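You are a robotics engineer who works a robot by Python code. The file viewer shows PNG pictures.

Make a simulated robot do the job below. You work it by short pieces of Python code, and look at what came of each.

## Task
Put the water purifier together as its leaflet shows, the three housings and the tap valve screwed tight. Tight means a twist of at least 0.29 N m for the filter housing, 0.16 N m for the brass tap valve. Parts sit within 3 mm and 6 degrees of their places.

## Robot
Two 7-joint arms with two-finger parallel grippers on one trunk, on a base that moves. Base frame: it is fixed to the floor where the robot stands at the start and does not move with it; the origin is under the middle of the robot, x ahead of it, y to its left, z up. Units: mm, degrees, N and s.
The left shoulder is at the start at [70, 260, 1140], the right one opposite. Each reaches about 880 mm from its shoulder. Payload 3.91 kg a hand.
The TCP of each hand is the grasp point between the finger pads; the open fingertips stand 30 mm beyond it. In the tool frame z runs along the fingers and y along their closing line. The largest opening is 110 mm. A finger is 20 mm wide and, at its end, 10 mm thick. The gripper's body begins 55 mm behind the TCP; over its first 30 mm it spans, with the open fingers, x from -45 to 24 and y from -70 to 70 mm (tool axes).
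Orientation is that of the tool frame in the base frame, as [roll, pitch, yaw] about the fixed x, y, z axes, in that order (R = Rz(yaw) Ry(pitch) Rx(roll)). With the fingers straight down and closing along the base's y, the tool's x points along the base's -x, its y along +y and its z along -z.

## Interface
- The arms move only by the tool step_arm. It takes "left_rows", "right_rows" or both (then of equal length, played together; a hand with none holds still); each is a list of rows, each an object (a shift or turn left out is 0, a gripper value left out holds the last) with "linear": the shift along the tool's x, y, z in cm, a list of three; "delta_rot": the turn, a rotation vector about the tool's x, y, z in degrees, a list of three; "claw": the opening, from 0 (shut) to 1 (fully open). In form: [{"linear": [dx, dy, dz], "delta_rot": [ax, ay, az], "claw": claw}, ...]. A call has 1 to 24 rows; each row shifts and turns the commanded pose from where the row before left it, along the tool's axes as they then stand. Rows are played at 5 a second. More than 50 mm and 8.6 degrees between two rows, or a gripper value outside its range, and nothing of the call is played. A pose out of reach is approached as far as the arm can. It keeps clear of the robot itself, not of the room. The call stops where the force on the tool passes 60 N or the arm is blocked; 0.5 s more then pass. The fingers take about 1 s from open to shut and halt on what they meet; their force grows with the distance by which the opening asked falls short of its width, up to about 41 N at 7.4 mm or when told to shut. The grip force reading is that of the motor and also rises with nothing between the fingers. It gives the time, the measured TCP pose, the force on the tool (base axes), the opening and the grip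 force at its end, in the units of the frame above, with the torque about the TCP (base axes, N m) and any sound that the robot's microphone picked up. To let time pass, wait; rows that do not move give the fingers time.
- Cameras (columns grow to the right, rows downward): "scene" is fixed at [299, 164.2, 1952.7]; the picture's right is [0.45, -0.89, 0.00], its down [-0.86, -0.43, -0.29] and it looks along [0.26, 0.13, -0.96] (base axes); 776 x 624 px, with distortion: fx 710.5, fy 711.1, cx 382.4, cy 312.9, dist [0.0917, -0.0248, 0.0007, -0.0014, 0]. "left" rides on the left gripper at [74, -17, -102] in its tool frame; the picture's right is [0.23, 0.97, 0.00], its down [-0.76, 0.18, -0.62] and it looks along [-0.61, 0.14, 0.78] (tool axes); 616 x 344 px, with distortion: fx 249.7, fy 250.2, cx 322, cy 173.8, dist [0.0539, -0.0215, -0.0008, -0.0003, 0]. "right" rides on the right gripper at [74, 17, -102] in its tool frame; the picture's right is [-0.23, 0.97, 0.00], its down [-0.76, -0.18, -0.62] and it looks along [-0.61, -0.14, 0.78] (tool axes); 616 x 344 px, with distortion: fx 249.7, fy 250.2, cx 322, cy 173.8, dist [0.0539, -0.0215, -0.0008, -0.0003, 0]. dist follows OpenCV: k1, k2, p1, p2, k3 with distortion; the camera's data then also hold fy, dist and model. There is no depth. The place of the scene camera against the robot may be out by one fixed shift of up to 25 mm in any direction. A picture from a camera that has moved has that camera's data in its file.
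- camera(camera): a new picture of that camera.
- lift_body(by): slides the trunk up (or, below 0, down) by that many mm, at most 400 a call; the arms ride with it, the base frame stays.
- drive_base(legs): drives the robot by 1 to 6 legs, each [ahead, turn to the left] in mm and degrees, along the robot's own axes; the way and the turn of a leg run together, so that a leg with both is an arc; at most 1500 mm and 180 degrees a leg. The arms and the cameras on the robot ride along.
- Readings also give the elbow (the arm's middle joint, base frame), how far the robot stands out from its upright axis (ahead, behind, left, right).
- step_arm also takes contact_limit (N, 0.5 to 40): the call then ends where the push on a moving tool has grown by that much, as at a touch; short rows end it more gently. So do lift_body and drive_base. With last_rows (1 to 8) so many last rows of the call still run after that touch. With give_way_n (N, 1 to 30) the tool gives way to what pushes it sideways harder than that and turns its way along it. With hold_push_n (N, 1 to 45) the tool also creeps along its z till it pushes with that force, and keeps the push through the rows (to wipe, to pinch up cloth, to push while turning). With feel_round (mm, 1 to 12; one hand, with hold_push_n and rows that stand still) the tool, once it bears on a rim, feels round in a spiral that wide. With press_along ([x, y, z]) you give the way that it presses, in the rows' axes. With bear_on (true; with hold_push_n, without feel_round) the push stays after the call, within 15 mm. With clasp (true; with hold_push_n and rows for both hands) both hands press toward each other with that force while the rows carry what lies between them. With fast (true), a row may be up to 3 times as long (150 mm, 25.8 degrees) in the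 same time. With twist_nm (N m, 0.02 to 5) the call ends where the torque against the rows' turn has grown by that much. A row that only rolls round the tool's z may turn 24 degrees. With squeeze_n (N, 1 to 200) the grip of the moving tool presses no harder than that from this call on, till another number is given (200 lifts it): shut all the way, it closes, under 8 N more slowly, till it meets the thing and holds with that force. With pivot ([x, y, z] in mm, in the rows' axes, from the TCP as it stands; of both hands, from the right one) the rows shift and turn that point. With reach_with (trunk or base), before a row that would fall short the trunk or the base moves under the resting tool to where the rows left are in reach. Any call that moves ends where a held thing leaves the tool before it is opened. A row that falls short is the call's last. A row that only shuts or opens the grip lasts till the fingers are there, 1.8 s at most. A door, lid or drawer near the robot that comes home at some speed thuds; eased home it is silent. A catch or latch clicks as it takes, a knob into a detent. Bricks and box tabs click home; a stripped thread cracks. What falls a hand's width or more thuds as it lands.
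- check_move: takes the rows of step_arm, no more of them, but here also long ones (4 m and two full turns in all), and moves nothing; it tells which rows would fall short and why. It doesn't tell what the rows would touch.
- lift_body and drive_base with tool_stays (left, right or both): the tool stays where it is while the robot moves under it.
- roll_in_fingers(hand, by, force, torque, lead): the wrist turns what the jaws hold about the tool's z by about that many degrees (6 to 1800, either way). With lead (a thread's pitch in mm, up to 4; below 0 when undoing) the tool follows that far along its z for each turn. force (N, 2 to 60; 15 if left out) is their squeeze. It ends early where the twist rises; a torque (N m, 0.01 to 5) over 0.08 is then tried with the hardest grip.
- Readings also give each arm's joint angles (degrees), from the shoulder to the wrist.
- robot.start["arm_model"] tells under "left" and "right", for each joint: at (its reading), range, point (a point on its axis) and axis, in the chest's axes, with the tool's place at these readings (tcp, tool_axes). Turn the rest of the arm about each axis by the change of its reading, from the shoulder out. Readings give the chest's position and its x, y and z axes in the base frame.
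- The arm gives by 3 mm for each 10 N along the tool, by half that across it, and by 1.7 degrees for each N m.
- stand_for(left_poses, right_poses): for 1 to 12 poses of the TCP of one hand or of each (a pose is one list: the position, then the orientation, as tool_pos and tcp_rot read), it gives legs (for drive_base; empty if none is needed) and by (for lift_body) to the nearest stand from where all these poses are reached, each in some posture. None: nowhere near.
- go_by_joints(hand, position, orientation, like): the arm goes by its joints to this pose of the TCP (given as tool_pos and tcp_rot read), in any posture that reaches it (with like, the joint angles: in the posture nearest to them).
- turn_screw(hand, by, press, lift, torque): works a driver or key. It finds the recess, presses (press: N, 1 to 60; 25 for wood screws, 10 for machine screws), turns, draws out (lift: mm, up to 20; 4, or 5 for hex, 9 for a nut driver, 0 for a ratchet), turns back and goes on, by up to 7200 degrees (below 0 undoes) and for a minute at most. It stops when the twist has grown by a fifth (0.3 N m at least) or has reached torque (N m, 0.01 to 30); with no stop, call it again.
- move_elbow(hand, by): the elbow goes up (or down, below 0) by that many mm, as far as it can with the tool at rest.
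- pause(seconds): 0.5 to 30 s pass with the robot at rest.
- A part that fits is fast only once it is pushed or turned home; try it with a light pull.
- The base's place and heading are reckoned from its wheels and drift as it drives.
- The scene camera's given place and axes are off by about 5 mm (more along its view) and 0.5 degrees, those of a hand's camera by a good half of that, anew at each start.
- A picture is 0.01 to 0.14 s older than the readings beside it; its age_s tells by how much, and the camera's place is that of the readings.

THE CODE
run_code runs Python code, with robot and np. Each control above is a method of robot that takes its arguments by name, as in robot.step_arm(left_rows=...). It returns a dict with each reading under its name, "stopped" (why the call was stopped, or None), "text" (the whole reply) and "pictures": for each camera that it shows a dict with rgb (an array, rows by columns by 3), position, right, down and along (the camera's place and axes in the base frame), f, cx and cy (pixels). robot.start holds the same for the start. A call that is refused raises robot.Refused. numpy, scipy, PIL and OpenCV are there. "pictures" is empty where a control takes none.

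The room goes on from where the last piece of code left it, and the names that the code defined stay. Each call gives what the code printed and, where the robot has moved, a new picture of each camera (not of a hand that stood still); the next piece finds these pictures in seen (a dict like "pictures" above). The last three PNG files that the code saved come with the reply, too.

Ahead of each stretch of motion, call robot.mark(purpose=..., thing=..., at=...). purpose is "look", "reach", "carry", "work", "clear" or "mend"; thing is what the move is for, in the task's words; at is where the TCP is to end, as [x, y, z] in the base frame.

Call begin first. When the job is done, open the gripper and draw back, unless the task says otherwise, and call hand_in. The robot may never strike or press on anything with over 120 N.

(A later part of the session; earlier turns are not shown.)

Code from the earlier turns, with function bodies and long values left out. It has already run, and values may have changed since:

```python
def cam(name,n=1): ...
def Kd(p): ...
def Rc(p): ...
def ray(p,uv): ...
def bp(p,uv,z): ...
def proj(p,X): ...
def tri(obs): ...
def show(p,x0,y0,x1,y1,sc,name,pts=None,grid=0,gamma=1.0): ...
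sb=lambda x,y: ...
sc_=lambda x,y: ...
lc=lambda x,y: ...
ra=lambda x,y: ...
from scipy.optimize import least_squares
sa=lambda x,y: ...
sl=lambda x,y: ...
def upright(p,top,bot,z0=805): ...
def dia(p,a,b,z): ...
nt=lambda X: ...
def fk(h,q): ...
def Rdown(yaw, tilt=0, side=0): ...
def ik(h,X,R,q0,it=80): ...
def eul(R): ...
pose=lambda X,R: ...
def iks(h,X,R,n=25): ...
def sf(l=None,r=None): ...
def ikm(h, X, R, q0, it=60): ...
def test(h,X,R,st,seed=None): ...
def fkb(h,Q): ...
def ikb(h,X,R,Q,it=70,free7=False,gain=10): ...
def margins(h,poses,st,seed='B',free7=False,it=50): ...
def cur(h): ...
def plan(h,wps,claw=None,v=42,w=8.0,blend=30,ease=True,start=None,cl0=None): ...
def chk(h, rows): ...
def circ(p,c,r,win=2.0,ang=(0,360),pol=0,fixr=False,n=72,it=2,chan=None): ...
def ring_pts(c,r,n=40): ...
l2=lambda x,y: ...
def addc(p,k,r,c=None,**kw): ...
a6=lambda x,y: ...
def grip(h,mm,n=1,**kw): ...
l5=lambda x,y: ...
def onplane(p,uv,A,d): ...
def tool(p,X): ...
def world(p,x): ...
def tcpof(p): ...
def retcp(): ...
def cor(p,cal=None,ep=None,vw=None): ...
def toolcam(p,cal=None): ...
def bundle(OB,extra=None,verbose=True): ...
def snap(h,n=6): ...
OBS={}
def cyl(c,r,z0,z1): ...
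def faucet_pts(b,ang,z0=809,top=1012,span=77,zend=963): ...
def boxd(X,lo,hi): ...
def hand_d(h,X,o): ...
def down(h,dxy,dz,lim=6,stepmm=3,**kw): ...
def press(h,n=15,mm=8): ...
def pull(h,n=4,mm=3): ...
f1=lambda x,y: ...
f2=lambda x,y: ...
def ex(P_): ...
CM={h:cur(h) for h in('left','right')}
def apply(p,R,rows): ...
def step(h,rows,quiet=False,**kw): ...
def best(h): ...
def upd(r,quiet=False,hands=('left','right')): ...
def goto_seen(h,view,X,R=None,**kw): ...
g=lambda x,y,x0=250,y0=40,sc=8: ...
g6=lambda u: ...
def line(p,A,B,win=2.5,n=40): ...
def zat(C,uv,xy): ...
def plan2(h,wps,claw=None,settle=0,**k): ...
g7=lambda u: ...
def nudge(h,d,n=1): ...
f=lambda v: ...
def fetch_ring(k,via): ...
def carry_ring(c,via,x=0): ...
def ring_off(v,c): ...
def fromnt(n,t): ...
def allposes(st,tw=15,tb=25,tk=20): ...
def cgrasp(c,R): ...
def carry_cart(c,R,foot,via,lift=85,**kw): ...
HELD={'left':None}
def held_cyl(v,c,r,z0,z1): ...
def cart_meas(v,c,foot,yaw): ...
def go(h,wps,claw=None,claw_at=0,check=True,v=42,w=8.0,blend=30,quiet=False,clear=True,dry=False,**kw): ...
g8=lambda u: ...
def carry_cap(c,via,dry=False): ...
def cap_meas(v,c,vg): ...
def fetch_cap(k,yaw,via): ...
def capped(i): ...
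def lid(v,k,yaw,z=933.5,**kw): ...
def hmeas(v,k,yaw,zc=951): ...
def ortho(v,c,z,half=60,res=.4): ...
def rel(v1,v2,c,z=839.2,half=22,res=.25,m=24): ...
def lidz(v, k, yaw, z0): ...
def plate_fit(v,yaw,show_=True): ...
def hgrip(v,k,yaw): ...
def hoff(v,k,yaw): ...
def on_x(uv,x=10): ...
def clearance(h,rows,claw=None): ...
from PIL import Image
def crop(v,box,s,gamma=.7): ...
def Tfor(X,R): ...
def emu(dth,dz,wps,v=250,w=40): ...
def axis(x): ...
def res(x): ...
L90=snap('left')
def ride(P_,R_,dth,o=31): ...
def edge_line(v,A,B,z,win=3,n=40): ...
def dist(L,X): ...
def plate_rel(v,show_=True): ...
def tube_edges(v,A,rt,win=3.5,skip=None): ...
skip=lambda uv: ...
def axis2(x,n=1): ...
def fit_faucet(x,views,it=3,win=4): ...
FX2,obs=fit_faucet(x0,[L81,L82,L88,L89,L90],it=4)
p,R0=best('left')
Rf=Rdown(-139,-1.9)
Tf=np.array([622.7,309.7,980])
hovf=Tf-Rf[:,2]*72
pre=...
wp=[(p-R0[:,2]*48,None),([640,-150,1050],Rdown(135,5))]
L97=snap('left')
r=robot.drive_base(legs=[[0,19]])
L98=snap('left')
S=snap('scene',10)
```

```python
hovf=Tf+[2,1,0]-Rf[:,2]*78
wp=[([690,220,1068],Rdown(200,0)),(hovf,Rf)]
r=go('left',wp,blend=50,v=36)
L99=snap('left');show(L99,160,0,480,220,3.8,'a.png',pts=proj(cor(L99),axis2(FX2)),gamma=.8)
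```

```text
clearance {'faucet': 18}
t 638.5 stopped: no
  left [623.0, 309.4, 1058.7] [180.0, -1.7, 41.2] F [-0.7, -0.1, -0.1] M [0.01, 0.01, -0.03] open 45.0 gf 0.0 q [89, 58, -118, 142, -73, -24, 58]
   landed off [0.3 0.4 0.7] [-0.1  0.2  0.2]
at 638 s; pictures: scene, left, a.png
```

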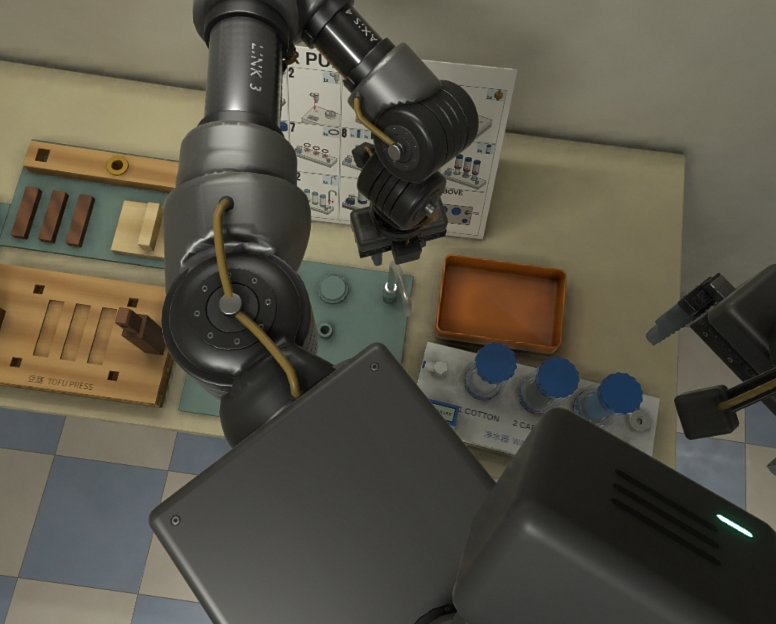

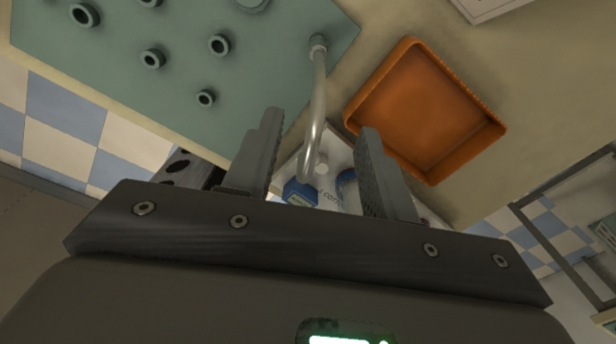

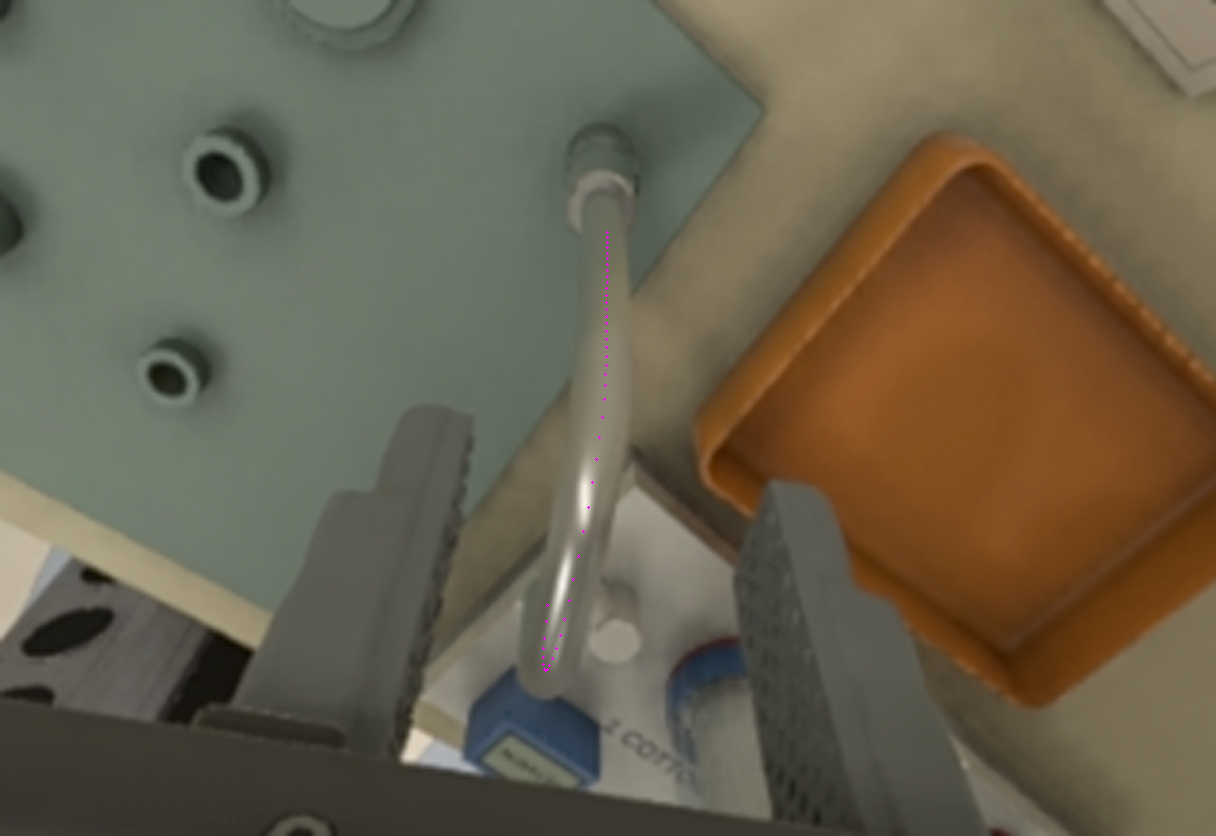

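```python
def fit_rigid(x0,v,it=3,prior=(3,3,3,1.5,1.5,1),win=3,extra=None,idx=(0,1,2,7,8,4)):
    x=x0.copy();idx=list(idx)
    for k in range(it):
        C=cor(v);obs=tube_edges(v,axis2(x),x[6],win=win if k==0 else 2,skip=SK)
        D=np.array([ray(C,o[j]) for o in obs for j in (1,2)])
        def f(y):
            z=x.copy();z[idx]=y;A=axis2(z,10);w_=(A-C['position'])[None];d=np.linalg.norm(w_-(w_*D[:,None]).sum(2)[...,None]*D[:,None],axis=2).min(1)
            return np.r_[d-x[6],.3*(y-x0[idx])/prior]
        o=least_squares(f,x[idx],loss='cauchy',f_scale=.4);x[idx]=o.x
    print(np.round(x,2).tolist(),len(obs),np.median(abs(o.fun)).round(2));return x,np.array([o[j] for o in obs for j in (1,2)])
SK=None
FX3,pts=fit_rigid(FX2,L99)
c,rr,res_,p2=circ(cor(L99),[626.6,314,868.8],9.5,win=2.5,it=3,ang=(41-120,41+120));print('collar top',c,rr,res_)
show(L99,270,20,370,200,5.5,'a.png',pts=np.r_[pts,p2],gamma=.8)
print([tool(L99,q).round(1).tolist() for q in axis2(FX3)[[0,21,32,43]]])
```

```text
[625.75, 313.7, -138.7, 68.19, 1012.5, 964.45, 5.81, -2.23, -2.58] 45 0.35
collar top [628.1 316.1 868.8] 7.291654730990108 0.24744075813887756
[[-0.6, -2.4, 179.4], [-1.0, -1.9, 81.0], [-32.9, -1.7, 47.1], [-68.9, -1.8, 76.6]]
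at 638 s; pictures: a.png
```

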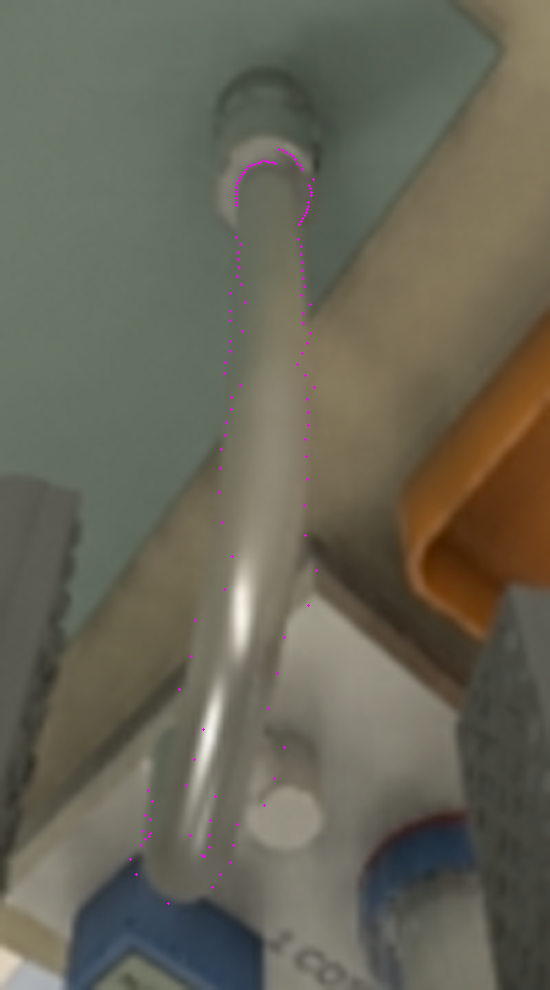

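```python
c,rr,res_,p2=circ(cor(L99),bp(cor(L99),(318.2,54.6),868.8),9.3,win=1.2,it=2,pol=-1,ang=(41-120,41+120));print('collar top',c,rr,res_,tool(L99,c))
ctool=tool(L99,c)
xs=.5*(ctool[0]-.4)+.5*(-1.0)
Tg=world(L99,[xs-2,-1.9,79.5]);print(Tg)
FA=OBS.pop('faucet')
r=goto_seen('left',L99,Tg,Rf,v=22,claw=30)
L100=snap('left');FX4,pts=fit_rigid(FX3,L100);print([tool(L100,q).round(1).tolist() for q in axis2(FX4)[[0,21,32,43]]])
show(L100,220,10,420,220,4.5,'a.png',pts=pts,gamma=.8)
```

```text
collar top [627.6 317.9 868.8] 9.070352612877354 0.12658241202758447 [  3.9  -4.4 190.7]
[623.3 310.8 979.9]
clearance {}
t 639.9 stopped: no
  left [621.7, 312.7, 978.0] [-179.7, -1.8, 41.2] F [0.0, 0.2, 0.6] M [0.04, -0.01, 0.02] open 30.0 gf 0.1 q [75, 57, -118, 130, -63, -33, 45]
   landed off [-1.1  1.1 -0.7] [0.2 0.3 0.2]
[628.31, 316.81, -129.34, 68.19, 1009.27, 964.45, 5.81, -2.57, -2.92] 45 0.35
[[3.6, 0.8, 98.7], [2.9, 0.8, 3.5], [-28.7, 6.0, -30.3], [-64.1, 11.9, -0.7]]
at 640 s; pictures: scene, left, a.png
```

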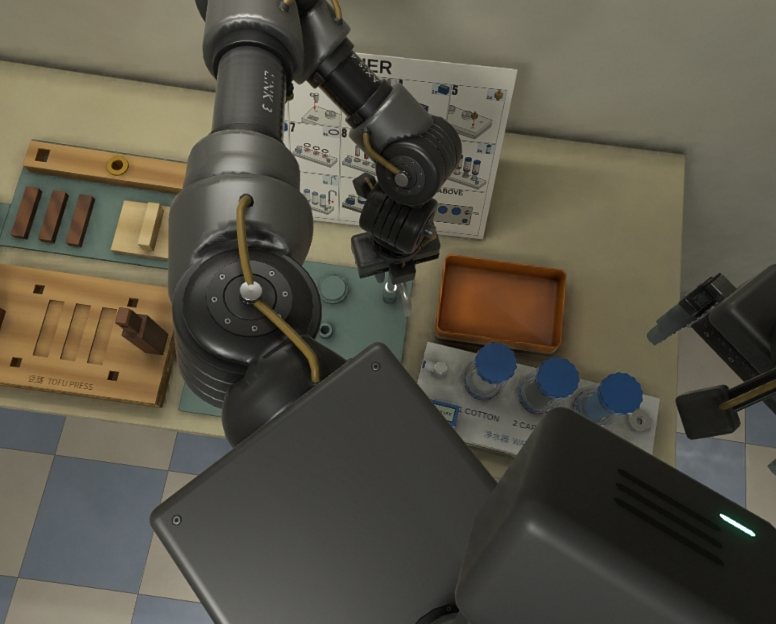

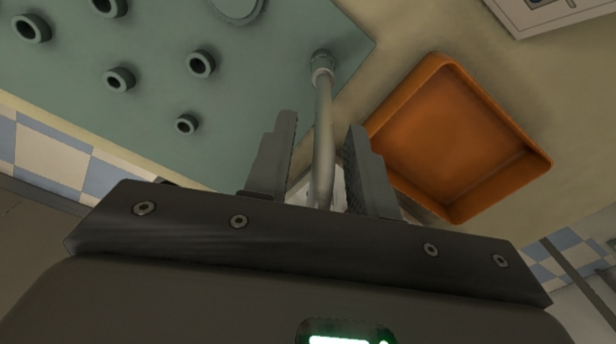

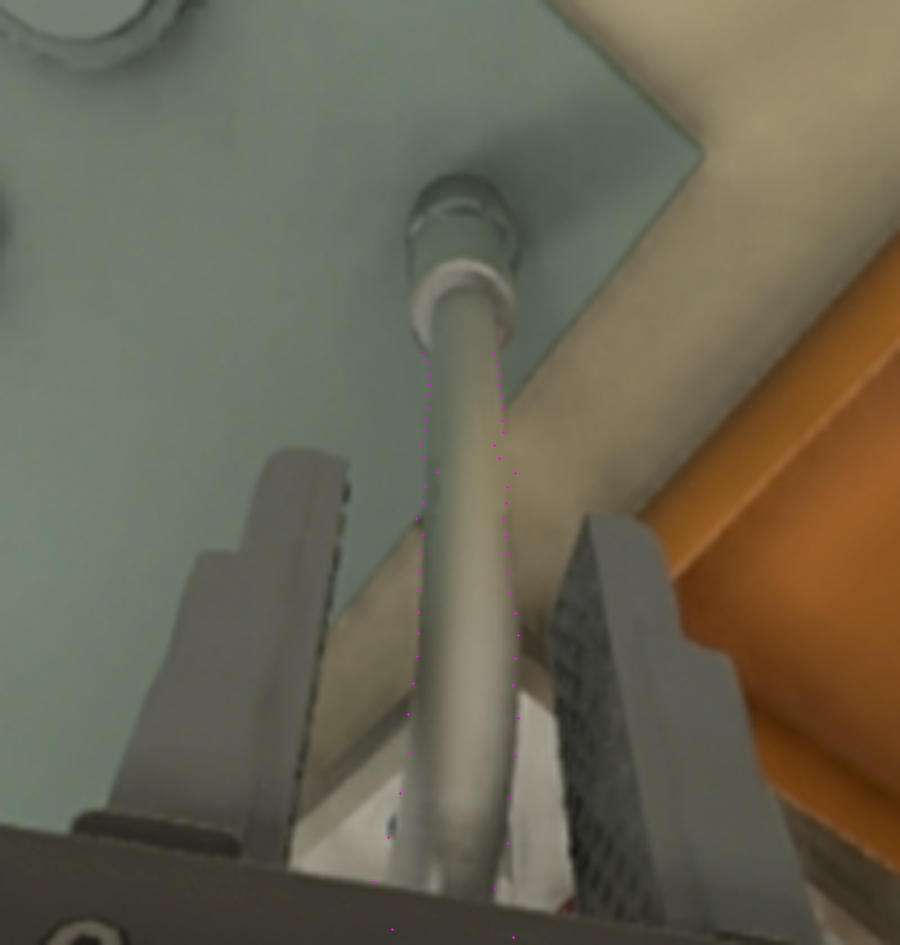

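```python
r=grip('left',0,squeeze_n=32)
L101=snap('left')
robot.mark(purpose='carry',thing='faucet',at=[603,-113,990])
r=step('left',[{'linear':[0,0,-.5]}]*2+[{'linear':[0,0,-1.0]}]*5,contact_limit=12)
L102=snap('left')
W_=Image.new('RGB',(1120,1120));W_.paste(crop(L101,(288,25,358,165),8),(0,0));W_.paste(crop(L102,(288,25,358,165),8),(560,0));W_.save('a.png')
```

```text
t 640.8 stopped: no
  left [621.5, 312.7, 977.6] [-179.7, -1.7, 41.0] F [-0.8, 0.5, 0.0] M [-0.01, 0.05, 0.0] open 11.7 gf 24.4 q [74, 57, -118, 130, -63, -33, 44]
t 643.6 stopped: no
  left [621.8, 311.2, 1038.0] [180.0, -1.8, 41.1] F [0.3, -0.5, -0.2] M [0.03, -0.01, 0.0] open 11.7 gf 25.9 q [84, 58, -118, 139, -71, -28, 55]
   landed off [ 0.8  0.6 -0.4] [-0.1 -0.   0. ]
at 644 s; pictures: scene, left, a.png
```

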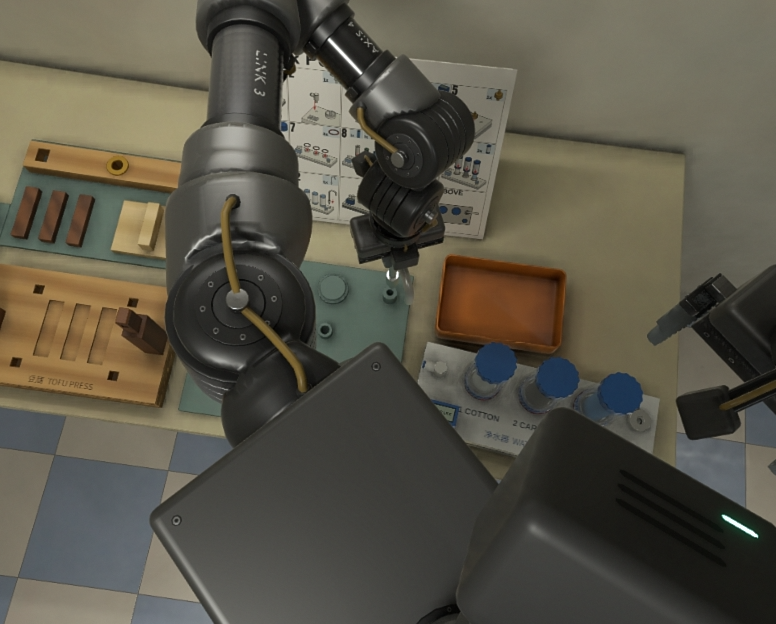

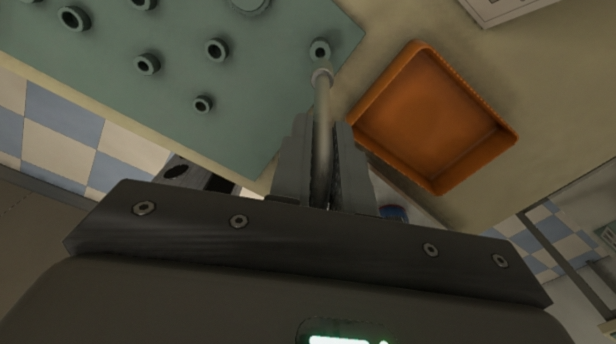

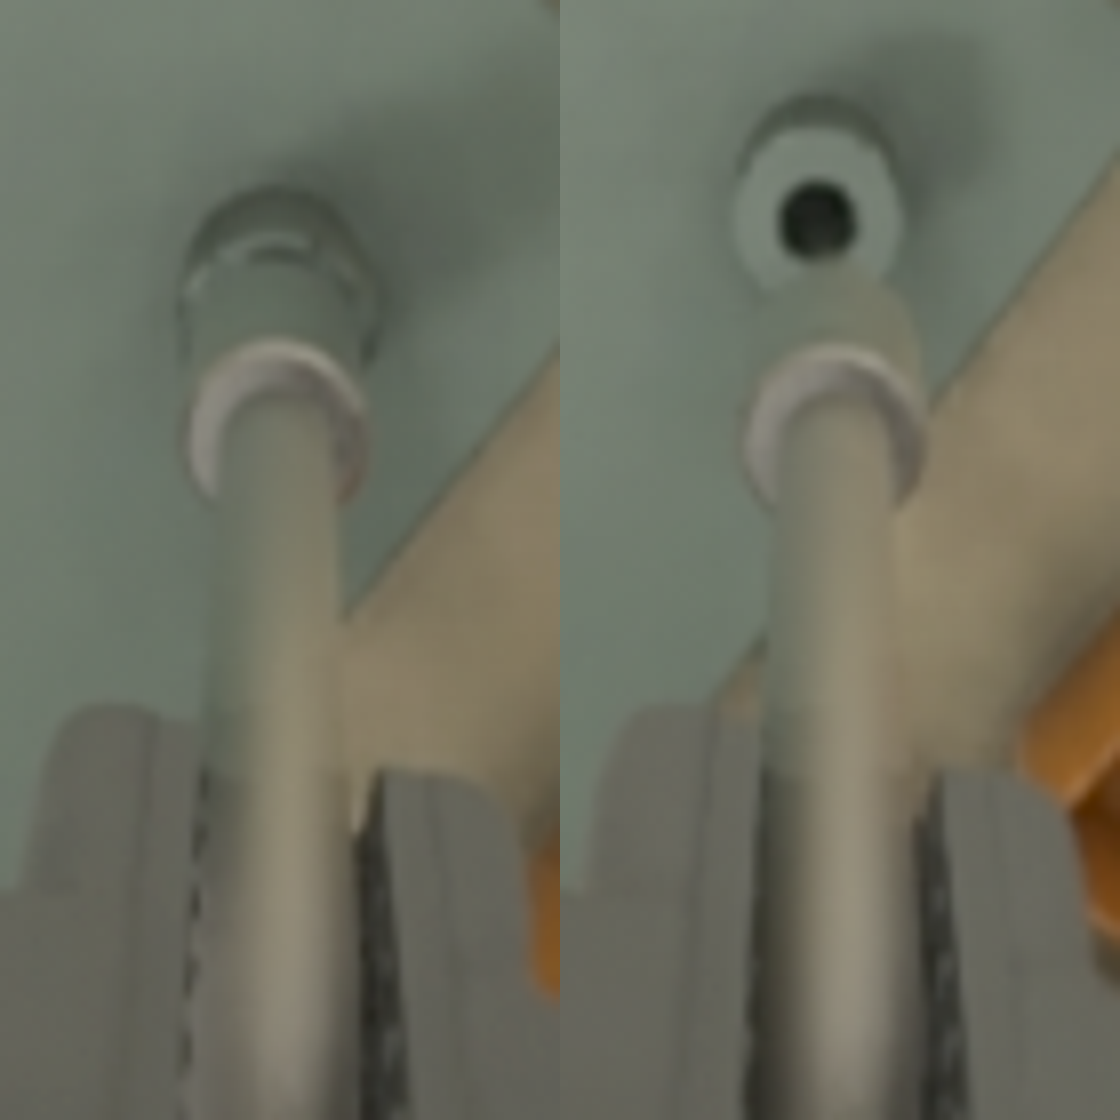

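```python
C=cor(L102)
# height of the cup's top from two views of its rim
for z in (836,839,842):
    c,rr,res_,p1=circ(C,bp(C,(320.3,52.5),z),5.5,win=2,pol=1,it=3,ang=(41-130,41+130))
    c2,r2,res2,p2=circ(C,c,11.3,win=2,it=3,pol=-1,ang=(41-80,41+80),fixr=False)
    print(z,'hole',c,round(rr,2),round(res_,2),'rim',c2,round(r2,2),round(res2,2))
def tcirc(v,x,r,**kw):
    """circle square to the tool's z, in tool axes"""
    T=toolcam(v);T['rgb']=v['rgb'];return circ(T,x,r,**kw)
for v in (L100,L101,L102):
    for z in (107,109,111):
        c,rr,res_,p3=tcirc(v,[3,0,z],9.2,win=1.5,pol=-1,it=3,ang=(-115,115));print(z,c,round(rr,2),round(res_,2),end=' | ')
    print()
print('cup in L101 tool',tool(L101,bp(C,(320.3,52.5),839)))
show(L102,300,35,345,95,17,'a.png',pts=np.r_[p3],gamma=.8)
im=L102['rgb'][35:95,300:345].astype(float);im=(im-im.mean((0,1)))*5+128
Image.fromarray(np.clip(im,0,255).astype(np.uint8)).resize((765,1020),Image.BICUBIC).save('b.png')
show(L90,100,100,170,195,10,'c.png',gamma=.7,grid=10)
```

```text
836 hole [626.7 318.2 836. ] 5.45 0.02 rim [627.  318.5 836. ] 11.55 0.15
839 hole [627.  318.7 839. ] 5.4 0.05 rim [627.3 319.  839. ] 11.42 0.15
842 hole [627.4 319.2 842. ] 5.35 0.01 rim [627.7 319.5 842. ] 11.3 0.15
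107 [  6.1  -0.1 107. ] 9.03 0.11 | 109 [  5.2   0.3 109. ] 9.45 0.09 | 111 [  4.6   0.5 111. ] 9.52 0.06 | 
107 [  5.   -0.5 107. ] 8.55 0.11 | 109 [  4.3  -0.4 109. ] 8.58 0.1 | 111 [  5.1   0.  111. ] 9.09 0.07 | 
107 [  4.5  -2.  107. ] 7.37 0.18 | 109 [  4.7   0.2 109. ] 9.53 0.19 | 111 [  4.1   0.4 111. ] 9.64 0.2 | 
cup in L101 tool [  4.   -0.3 139.2]
at 644 s; pictures: a.png, b.png, c.png
```

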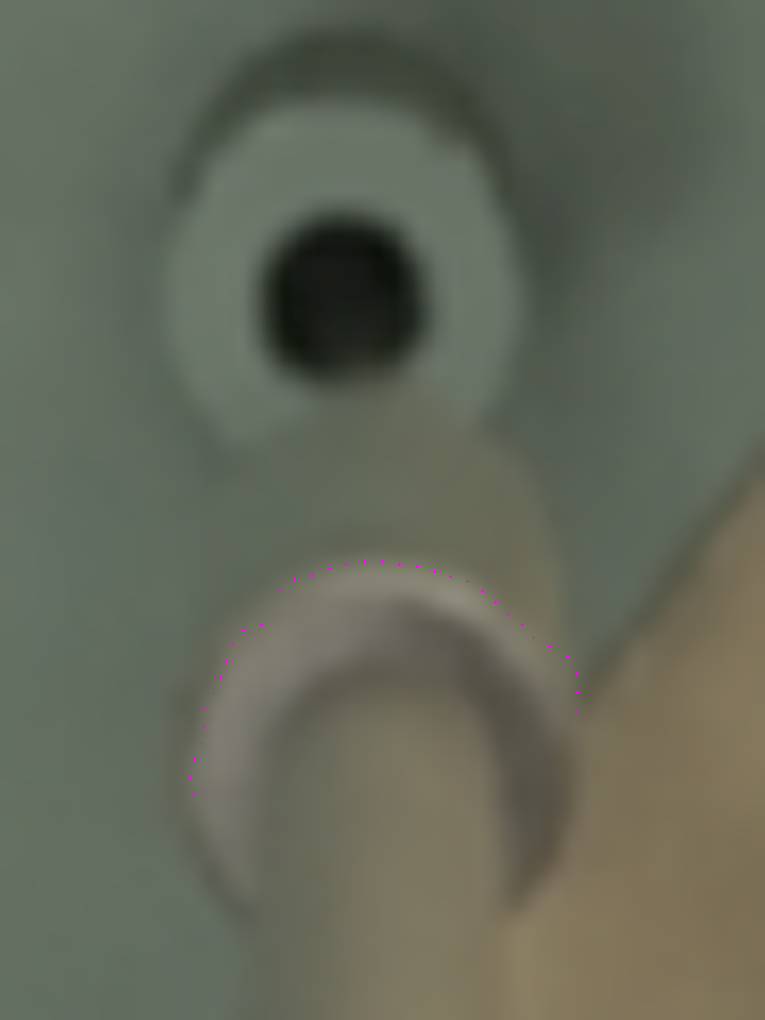

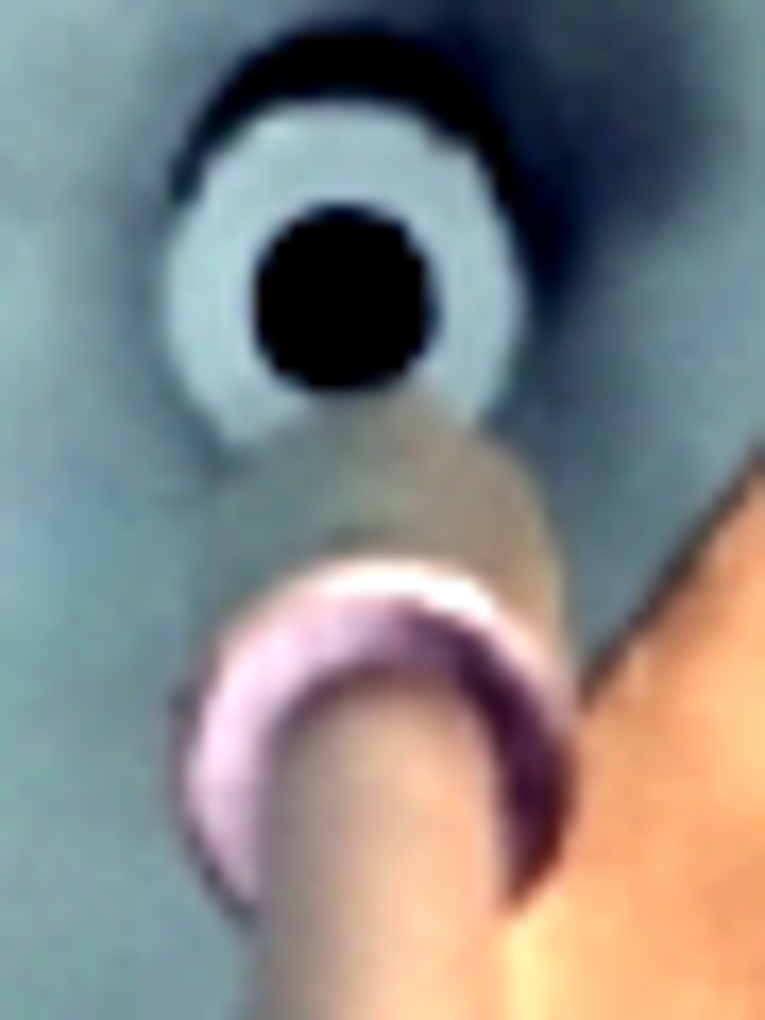

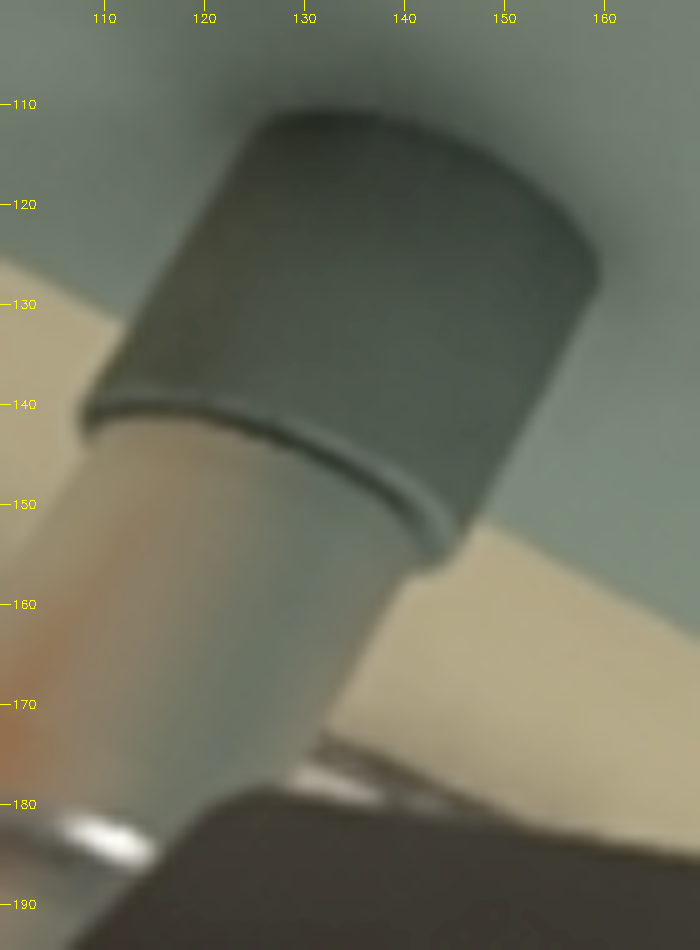

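```python
b_=bp(cor(L90),(143,119.5),807);print(b_,zat(cor(L90),(126.3,147.8),b_[:2]) if True else '')
T=toolcam(L102)
for z in (160,165,170): print(z,bp(T,(322.2,57.2),z))
print('collar bottom near edge',bp(T,(322.2,58.7),139))
FT=np.array([3.8,0,169.])
HELD['left']=np.r_[np.array([[3.8+a,b,z] for z in np.arange(0,171,10) for a,b in((10,0),(-10,0),(0,10),(0,-10))]),[[-64+a,b,z] for z in (0,18) for a,b in((6,0),(-6,0),(0,6),(0,-6))]]
c,rr,res_,pts=circ(cor(L98),bp(cor(L98),(438.5,99.5),848.5),15.5,win=3,pol=-1,it=3);print('washer',c,rr,res_)
Rh=Rdown(-78.5);Th=np.array([603.5,-112,857])-Rh@FT;print(Th)
wp=[([695,215,1046],Rdown(-125,-1)),([700,-70,1044],Rdown(-88)),(Th,Rh)]
go('left',wp,dry=True,blend=55,v=32)
print(chk('left',plan2('left',wp+[(Th-[0,0,45],None)],blend=55,v=60)))
```

```text
[626.1 320.1 807. ] 834.8275539140856
160 [  9.1  -0.9 160. ]
165 [  7.9  -0.6 165. ]
170 [  6.7  -0.3 170. ]
collar bottom near edge [ 13.   -1.8 139. ]
washer [ 603.7 -114.2  848.5] 15.54203627201766 0.10570351146659007
[ 604.3 -115.7 1026. ]
17 every row is in reach
clearance {'held-tray': 18, 'h3': 33, 'held-h3': 27}
every row is in reach
at 644 s; pictures: scene
```

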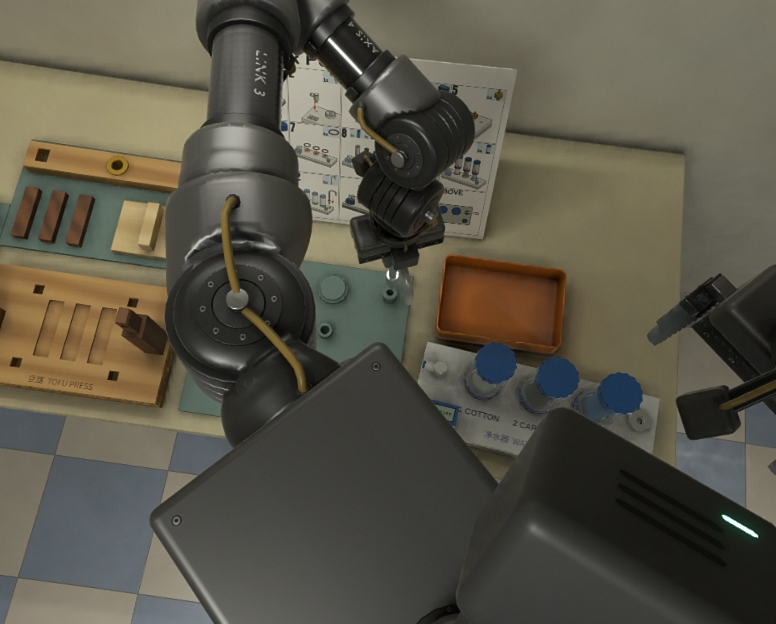

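```python
FT=np.array([3.2,-.3,166.]);Th=np.array([603.7,-113,858])-Rh@FT
wp=[([695,215,1046],Rdown(-125,-1)),([700,-70,1044],Rdown(-88)),(Th+[18,2,13],Rh),(Th,None)]
r=go('left',wp,blend=55,v=32)
L103=snap('left',10)
show(L103,290,20,355,110,11,'a.png',gamma=.8,pts=np.r_[proj(cor(L103),ring_pts([603.7,-113,848.5],15.5,36)),proj(cor(L103),ring_pts(world(L103,FT),5,24))])
show(L103,290,20,355,110,11,'b.png',gamma=.8)
```

```text
clearance {'held-tray': 18, 'h3': 36}
t 647.5 stopped: no
  left [605.1, -116.4, 1025.5] [-179.8, 0.0, 101.2] F [-0.1, -0.5, -1.3] M [0.03, -0.05, -0.01] open 11.7 gf 25.9 q [84, -8, -110, 79, -70, -2, 125]
   landed off [ 0.5 -0.3  1.5] [-0.   0.2 -0.3]
at 647 s; pictures: scene, left, a.png, b.png
```

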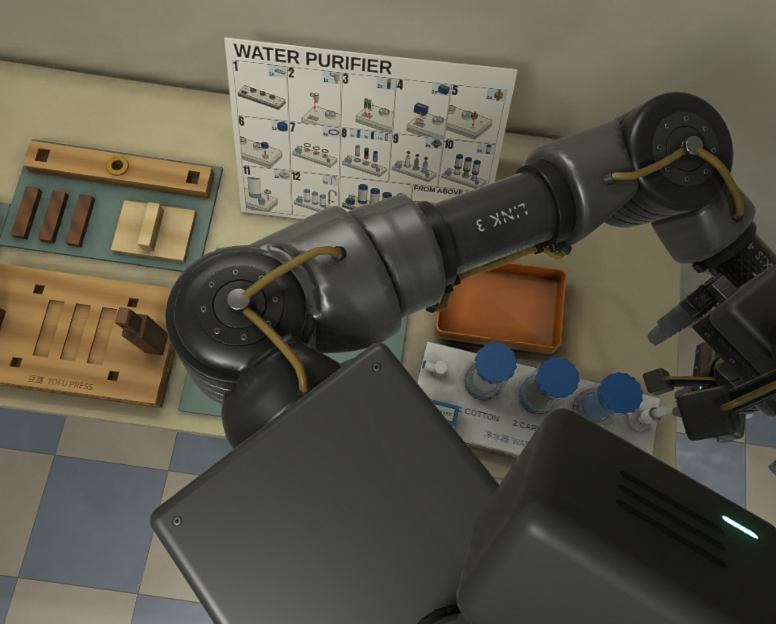

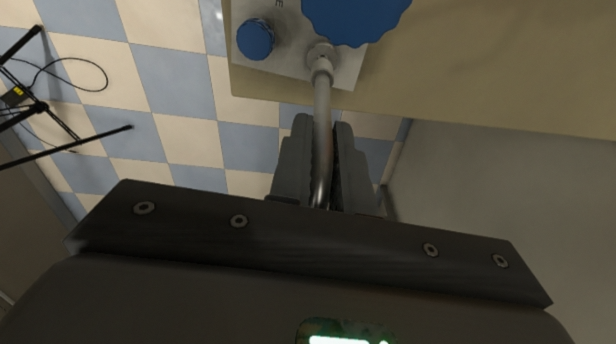

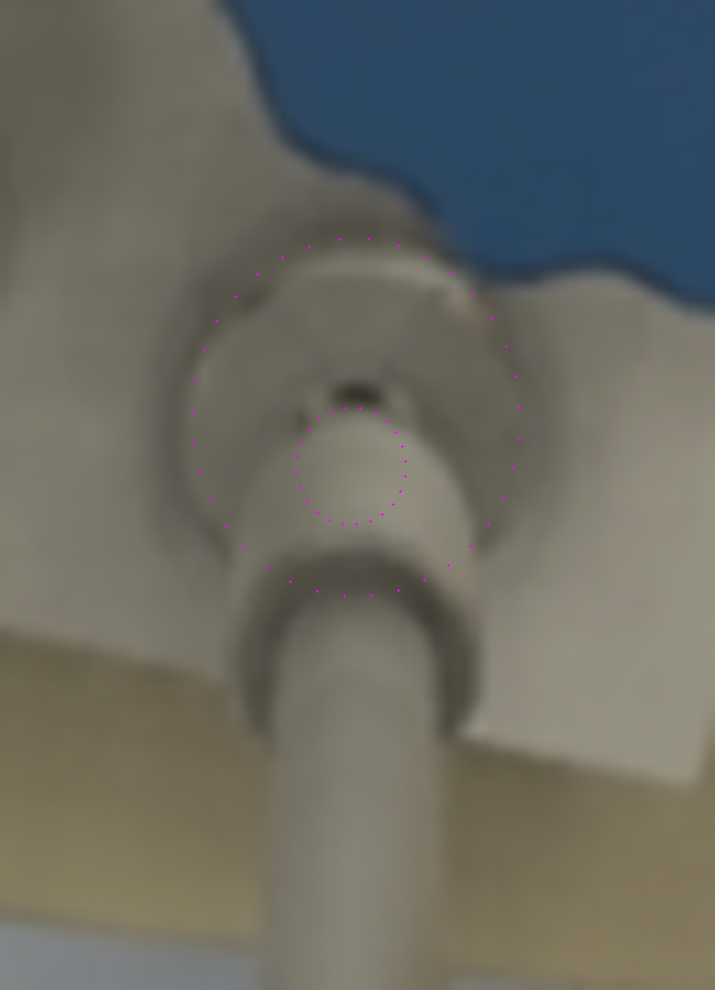

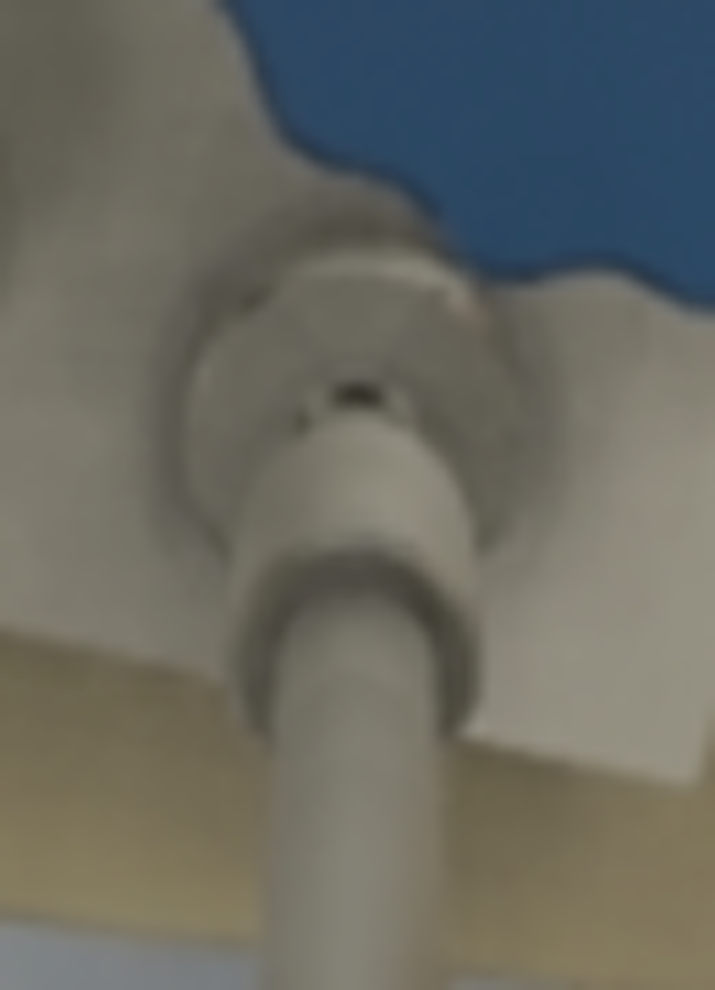

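```python
def hole_from_edges(v,h0=(603.7,-114.5)):
    h0=np.array(h0);e=np.array([np.cos(np.radians(11.6)),np.sin(np.radians(11.6))]);f=np.array([-e[1],e[0]])
    L1=edge_line(v,h0-f*28.8-e*88,h0-f*28.8-e*16,839.2,win=4);L2=edge_line(v,h0-f*28.8+e*15,h0-f*28.8+e*38,839.2,win=4)
    Lb=edge_line(v,h0+e*42.8-f*24,h0+e*42.8+f*8,839.2,win=4);Lf=edge_line(v,h0-e*94.5-f*24,h0-e*94.5+f*45,839.2,win=4)
    P1=L1[0]+L1[1]*36;P2=L2[0]+L2[1]*11;e2=(P2-P1)/np.linalg.norm(P2-P1);f2=np.array([-e2[1],e2[0]])
    sb=(Lb[0]+Lb[1]*16-P1)@e2;sf=(Lf[0]+Lf[1]*24-P1)@e2;k=(sb-sf)/137.3
    print('heading',np.degrees(np.arctan2(e2[1],e2[0])).round(2),np.degrees(np.arctan2(L1[1][1],L1[1][0])).round(2),'width',round(sb-sf,2),[round(float(x[2]),2) for x in(L1,L2,Lb,Lf)])
    return P1+e2*(sb-42.7*k)+f2*28.8*k
C=cor(L103);H_=hole_from_edges(L103);tip=world(L103,FT)
print('hole by edges',H_,'tip',tip)
print('washer hole near edge',bp(C,(322.4,54.6),848.5)-6*Rh[:,0],'washer near rim',bp(C,(322.6,44.6),848.5)-15.5*Rh[:,0])
c,rr,res_,pts=circ(C,[H_[0],H_[1],848.3],15.6,win=2,pol=-1,it=3,ang=[(101-125,101-45),(101+40,101+125)],fixr=True);print('washer sides',c,res_)
show(L103,290,20,355,110,11,'a.png',gamma=.8,pts=np.r_[pts,proj(C,ring_pts([H_[0],H_[1],848.5],6,24))])
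```

```text
heading 11.43 11.38 width 137.73 [0.11, 0.1, 0.07, 0.06]
hole by edges [ 604.4 -113.1] tip [ 603.7 -114.   859. ]
washer hole near edge [ 604.  -115.6  848.5] washer near rim [ 602.3 -116.5  848.5]
washer sides [ 603.9 -114.7  848.3] 0.14995754418405216
at 647 s; pictures: a.png
```

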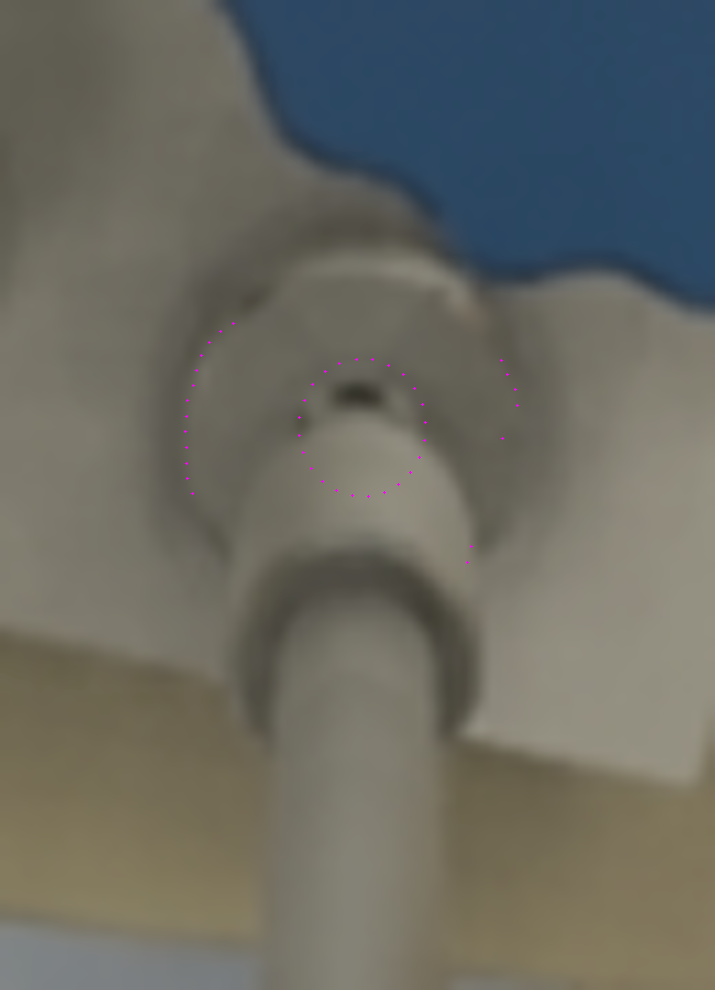

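```python
for v,u in ((L97,(316.5,80)),(L98,(438.5,99.5))):
    C=cor(v);c,rr,res_,pts=circ(C,bp(C,u,848.3),15.5,win=2.5,it=3);c2,r2,res2,p2=circ(C,c,6,win=1.5,it=3)
    H2_=hole_from_edges(v,c[:2]+[0,.5]);print('washer',c,round(rr,2),'its hole',c2,round(r2,2),'plate hole',H2_,'offset',c[:2]-H2_)
    if v is L97: show(v,292,55,342,105,18,'a.png',gamma=.8,pts=np.r_[pts,proj(C,ring_pts([H2_[0],H2_[1],839.2],5.4,24))]);show(v,292,55,342,105,18,'b.png',gamma=.8)
```

```text
heading 14.7 11.43 width 137.52 [0.1, 4.4, 0.06, 0.36]
washer [ 604.  -114.4  848.3] 15.9 its hole [ 603.6 -114.   848.3] 6.03 plate hole [ 603.5 -114.6] offset [0.4 0.3]
heading 11.2 11.31 width 136.44 [0.11, 0.08, 0.08, 0.35]
washer [ 603.6 -114.3  848.3] 15.55 its hole [ 603.5 -114.3  848.3] 5.82 plate hole [ 604.3 -112. ] offset [-0.7 -2.3]
at 647 s; pictures: a.png, b.png
```

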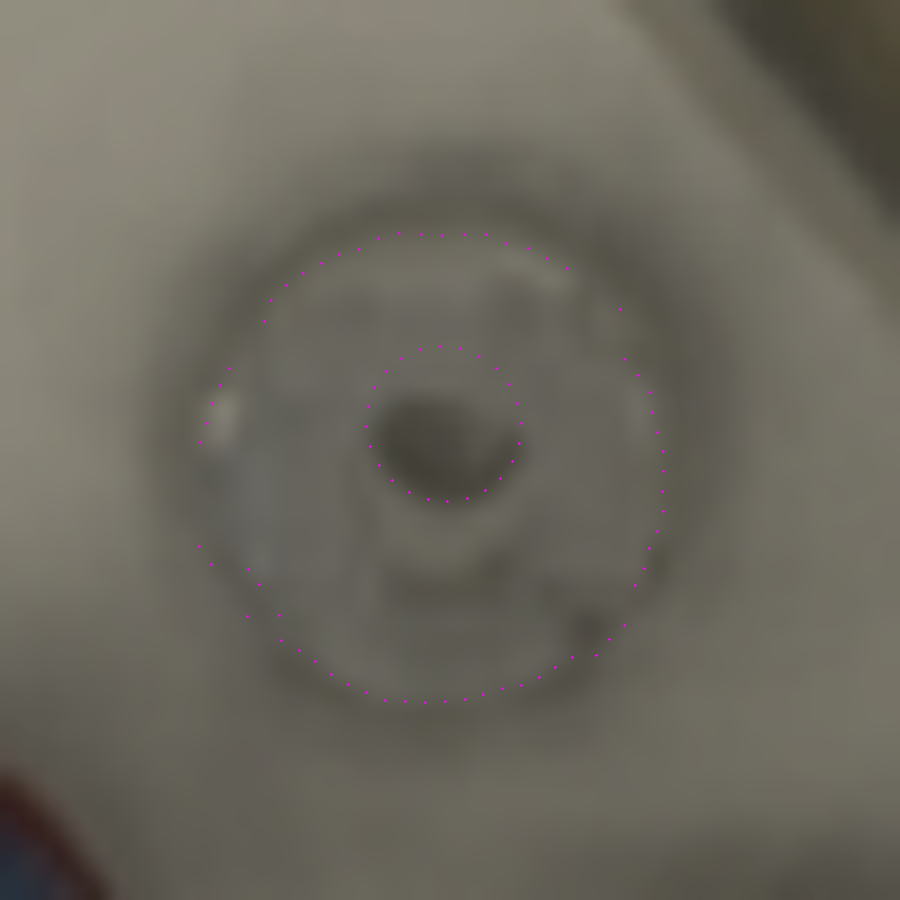

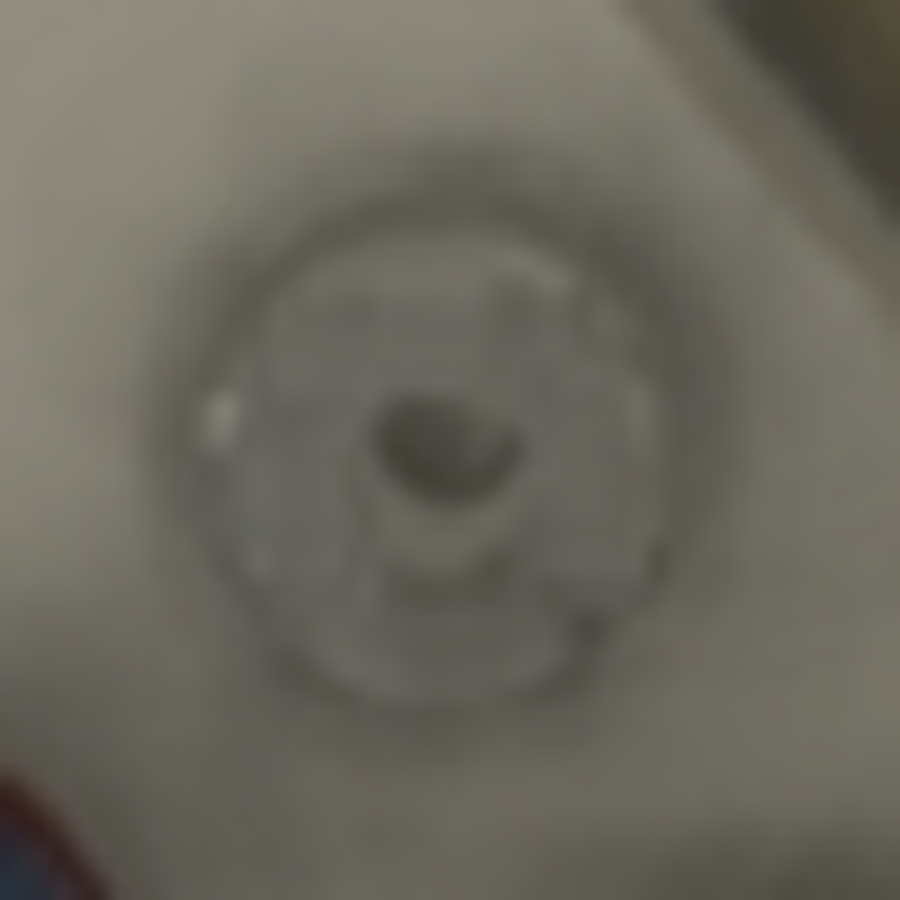

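```python
r=down('left',np.array([.1,-.2]),38,lim=5,stepmm=2)
L104=snap('left',10);print(world(L104,FT),hole_from_edges(L104))
show(L104,290,20,355,110,11,'b.png',gamma=.8)
```

```text
t 651.7 stopped: stopped in row 19 (left hand): the force on the tool changed by as much as was asked; the commanded pose now lies on the row's line, as far along as the tool got
  left [604.5, -115.0, 993.8] [-179.9, 0.1, 101.2] F [2.7, 1.6, -3.2] M [-0.04, -0.01, -0.01] open 11.7 gf 25.8 q [80, -8, -112, 76, -68, -4, 122]
  > heard: snap
heading 11.4 11.33 width 138.27 [0.1, 0.08, 0.07, 0.22]
[ 602.8 -112.9  827.7] [ 603.  -112.7]
at 652 s; pictures: scene, left, b.png
```

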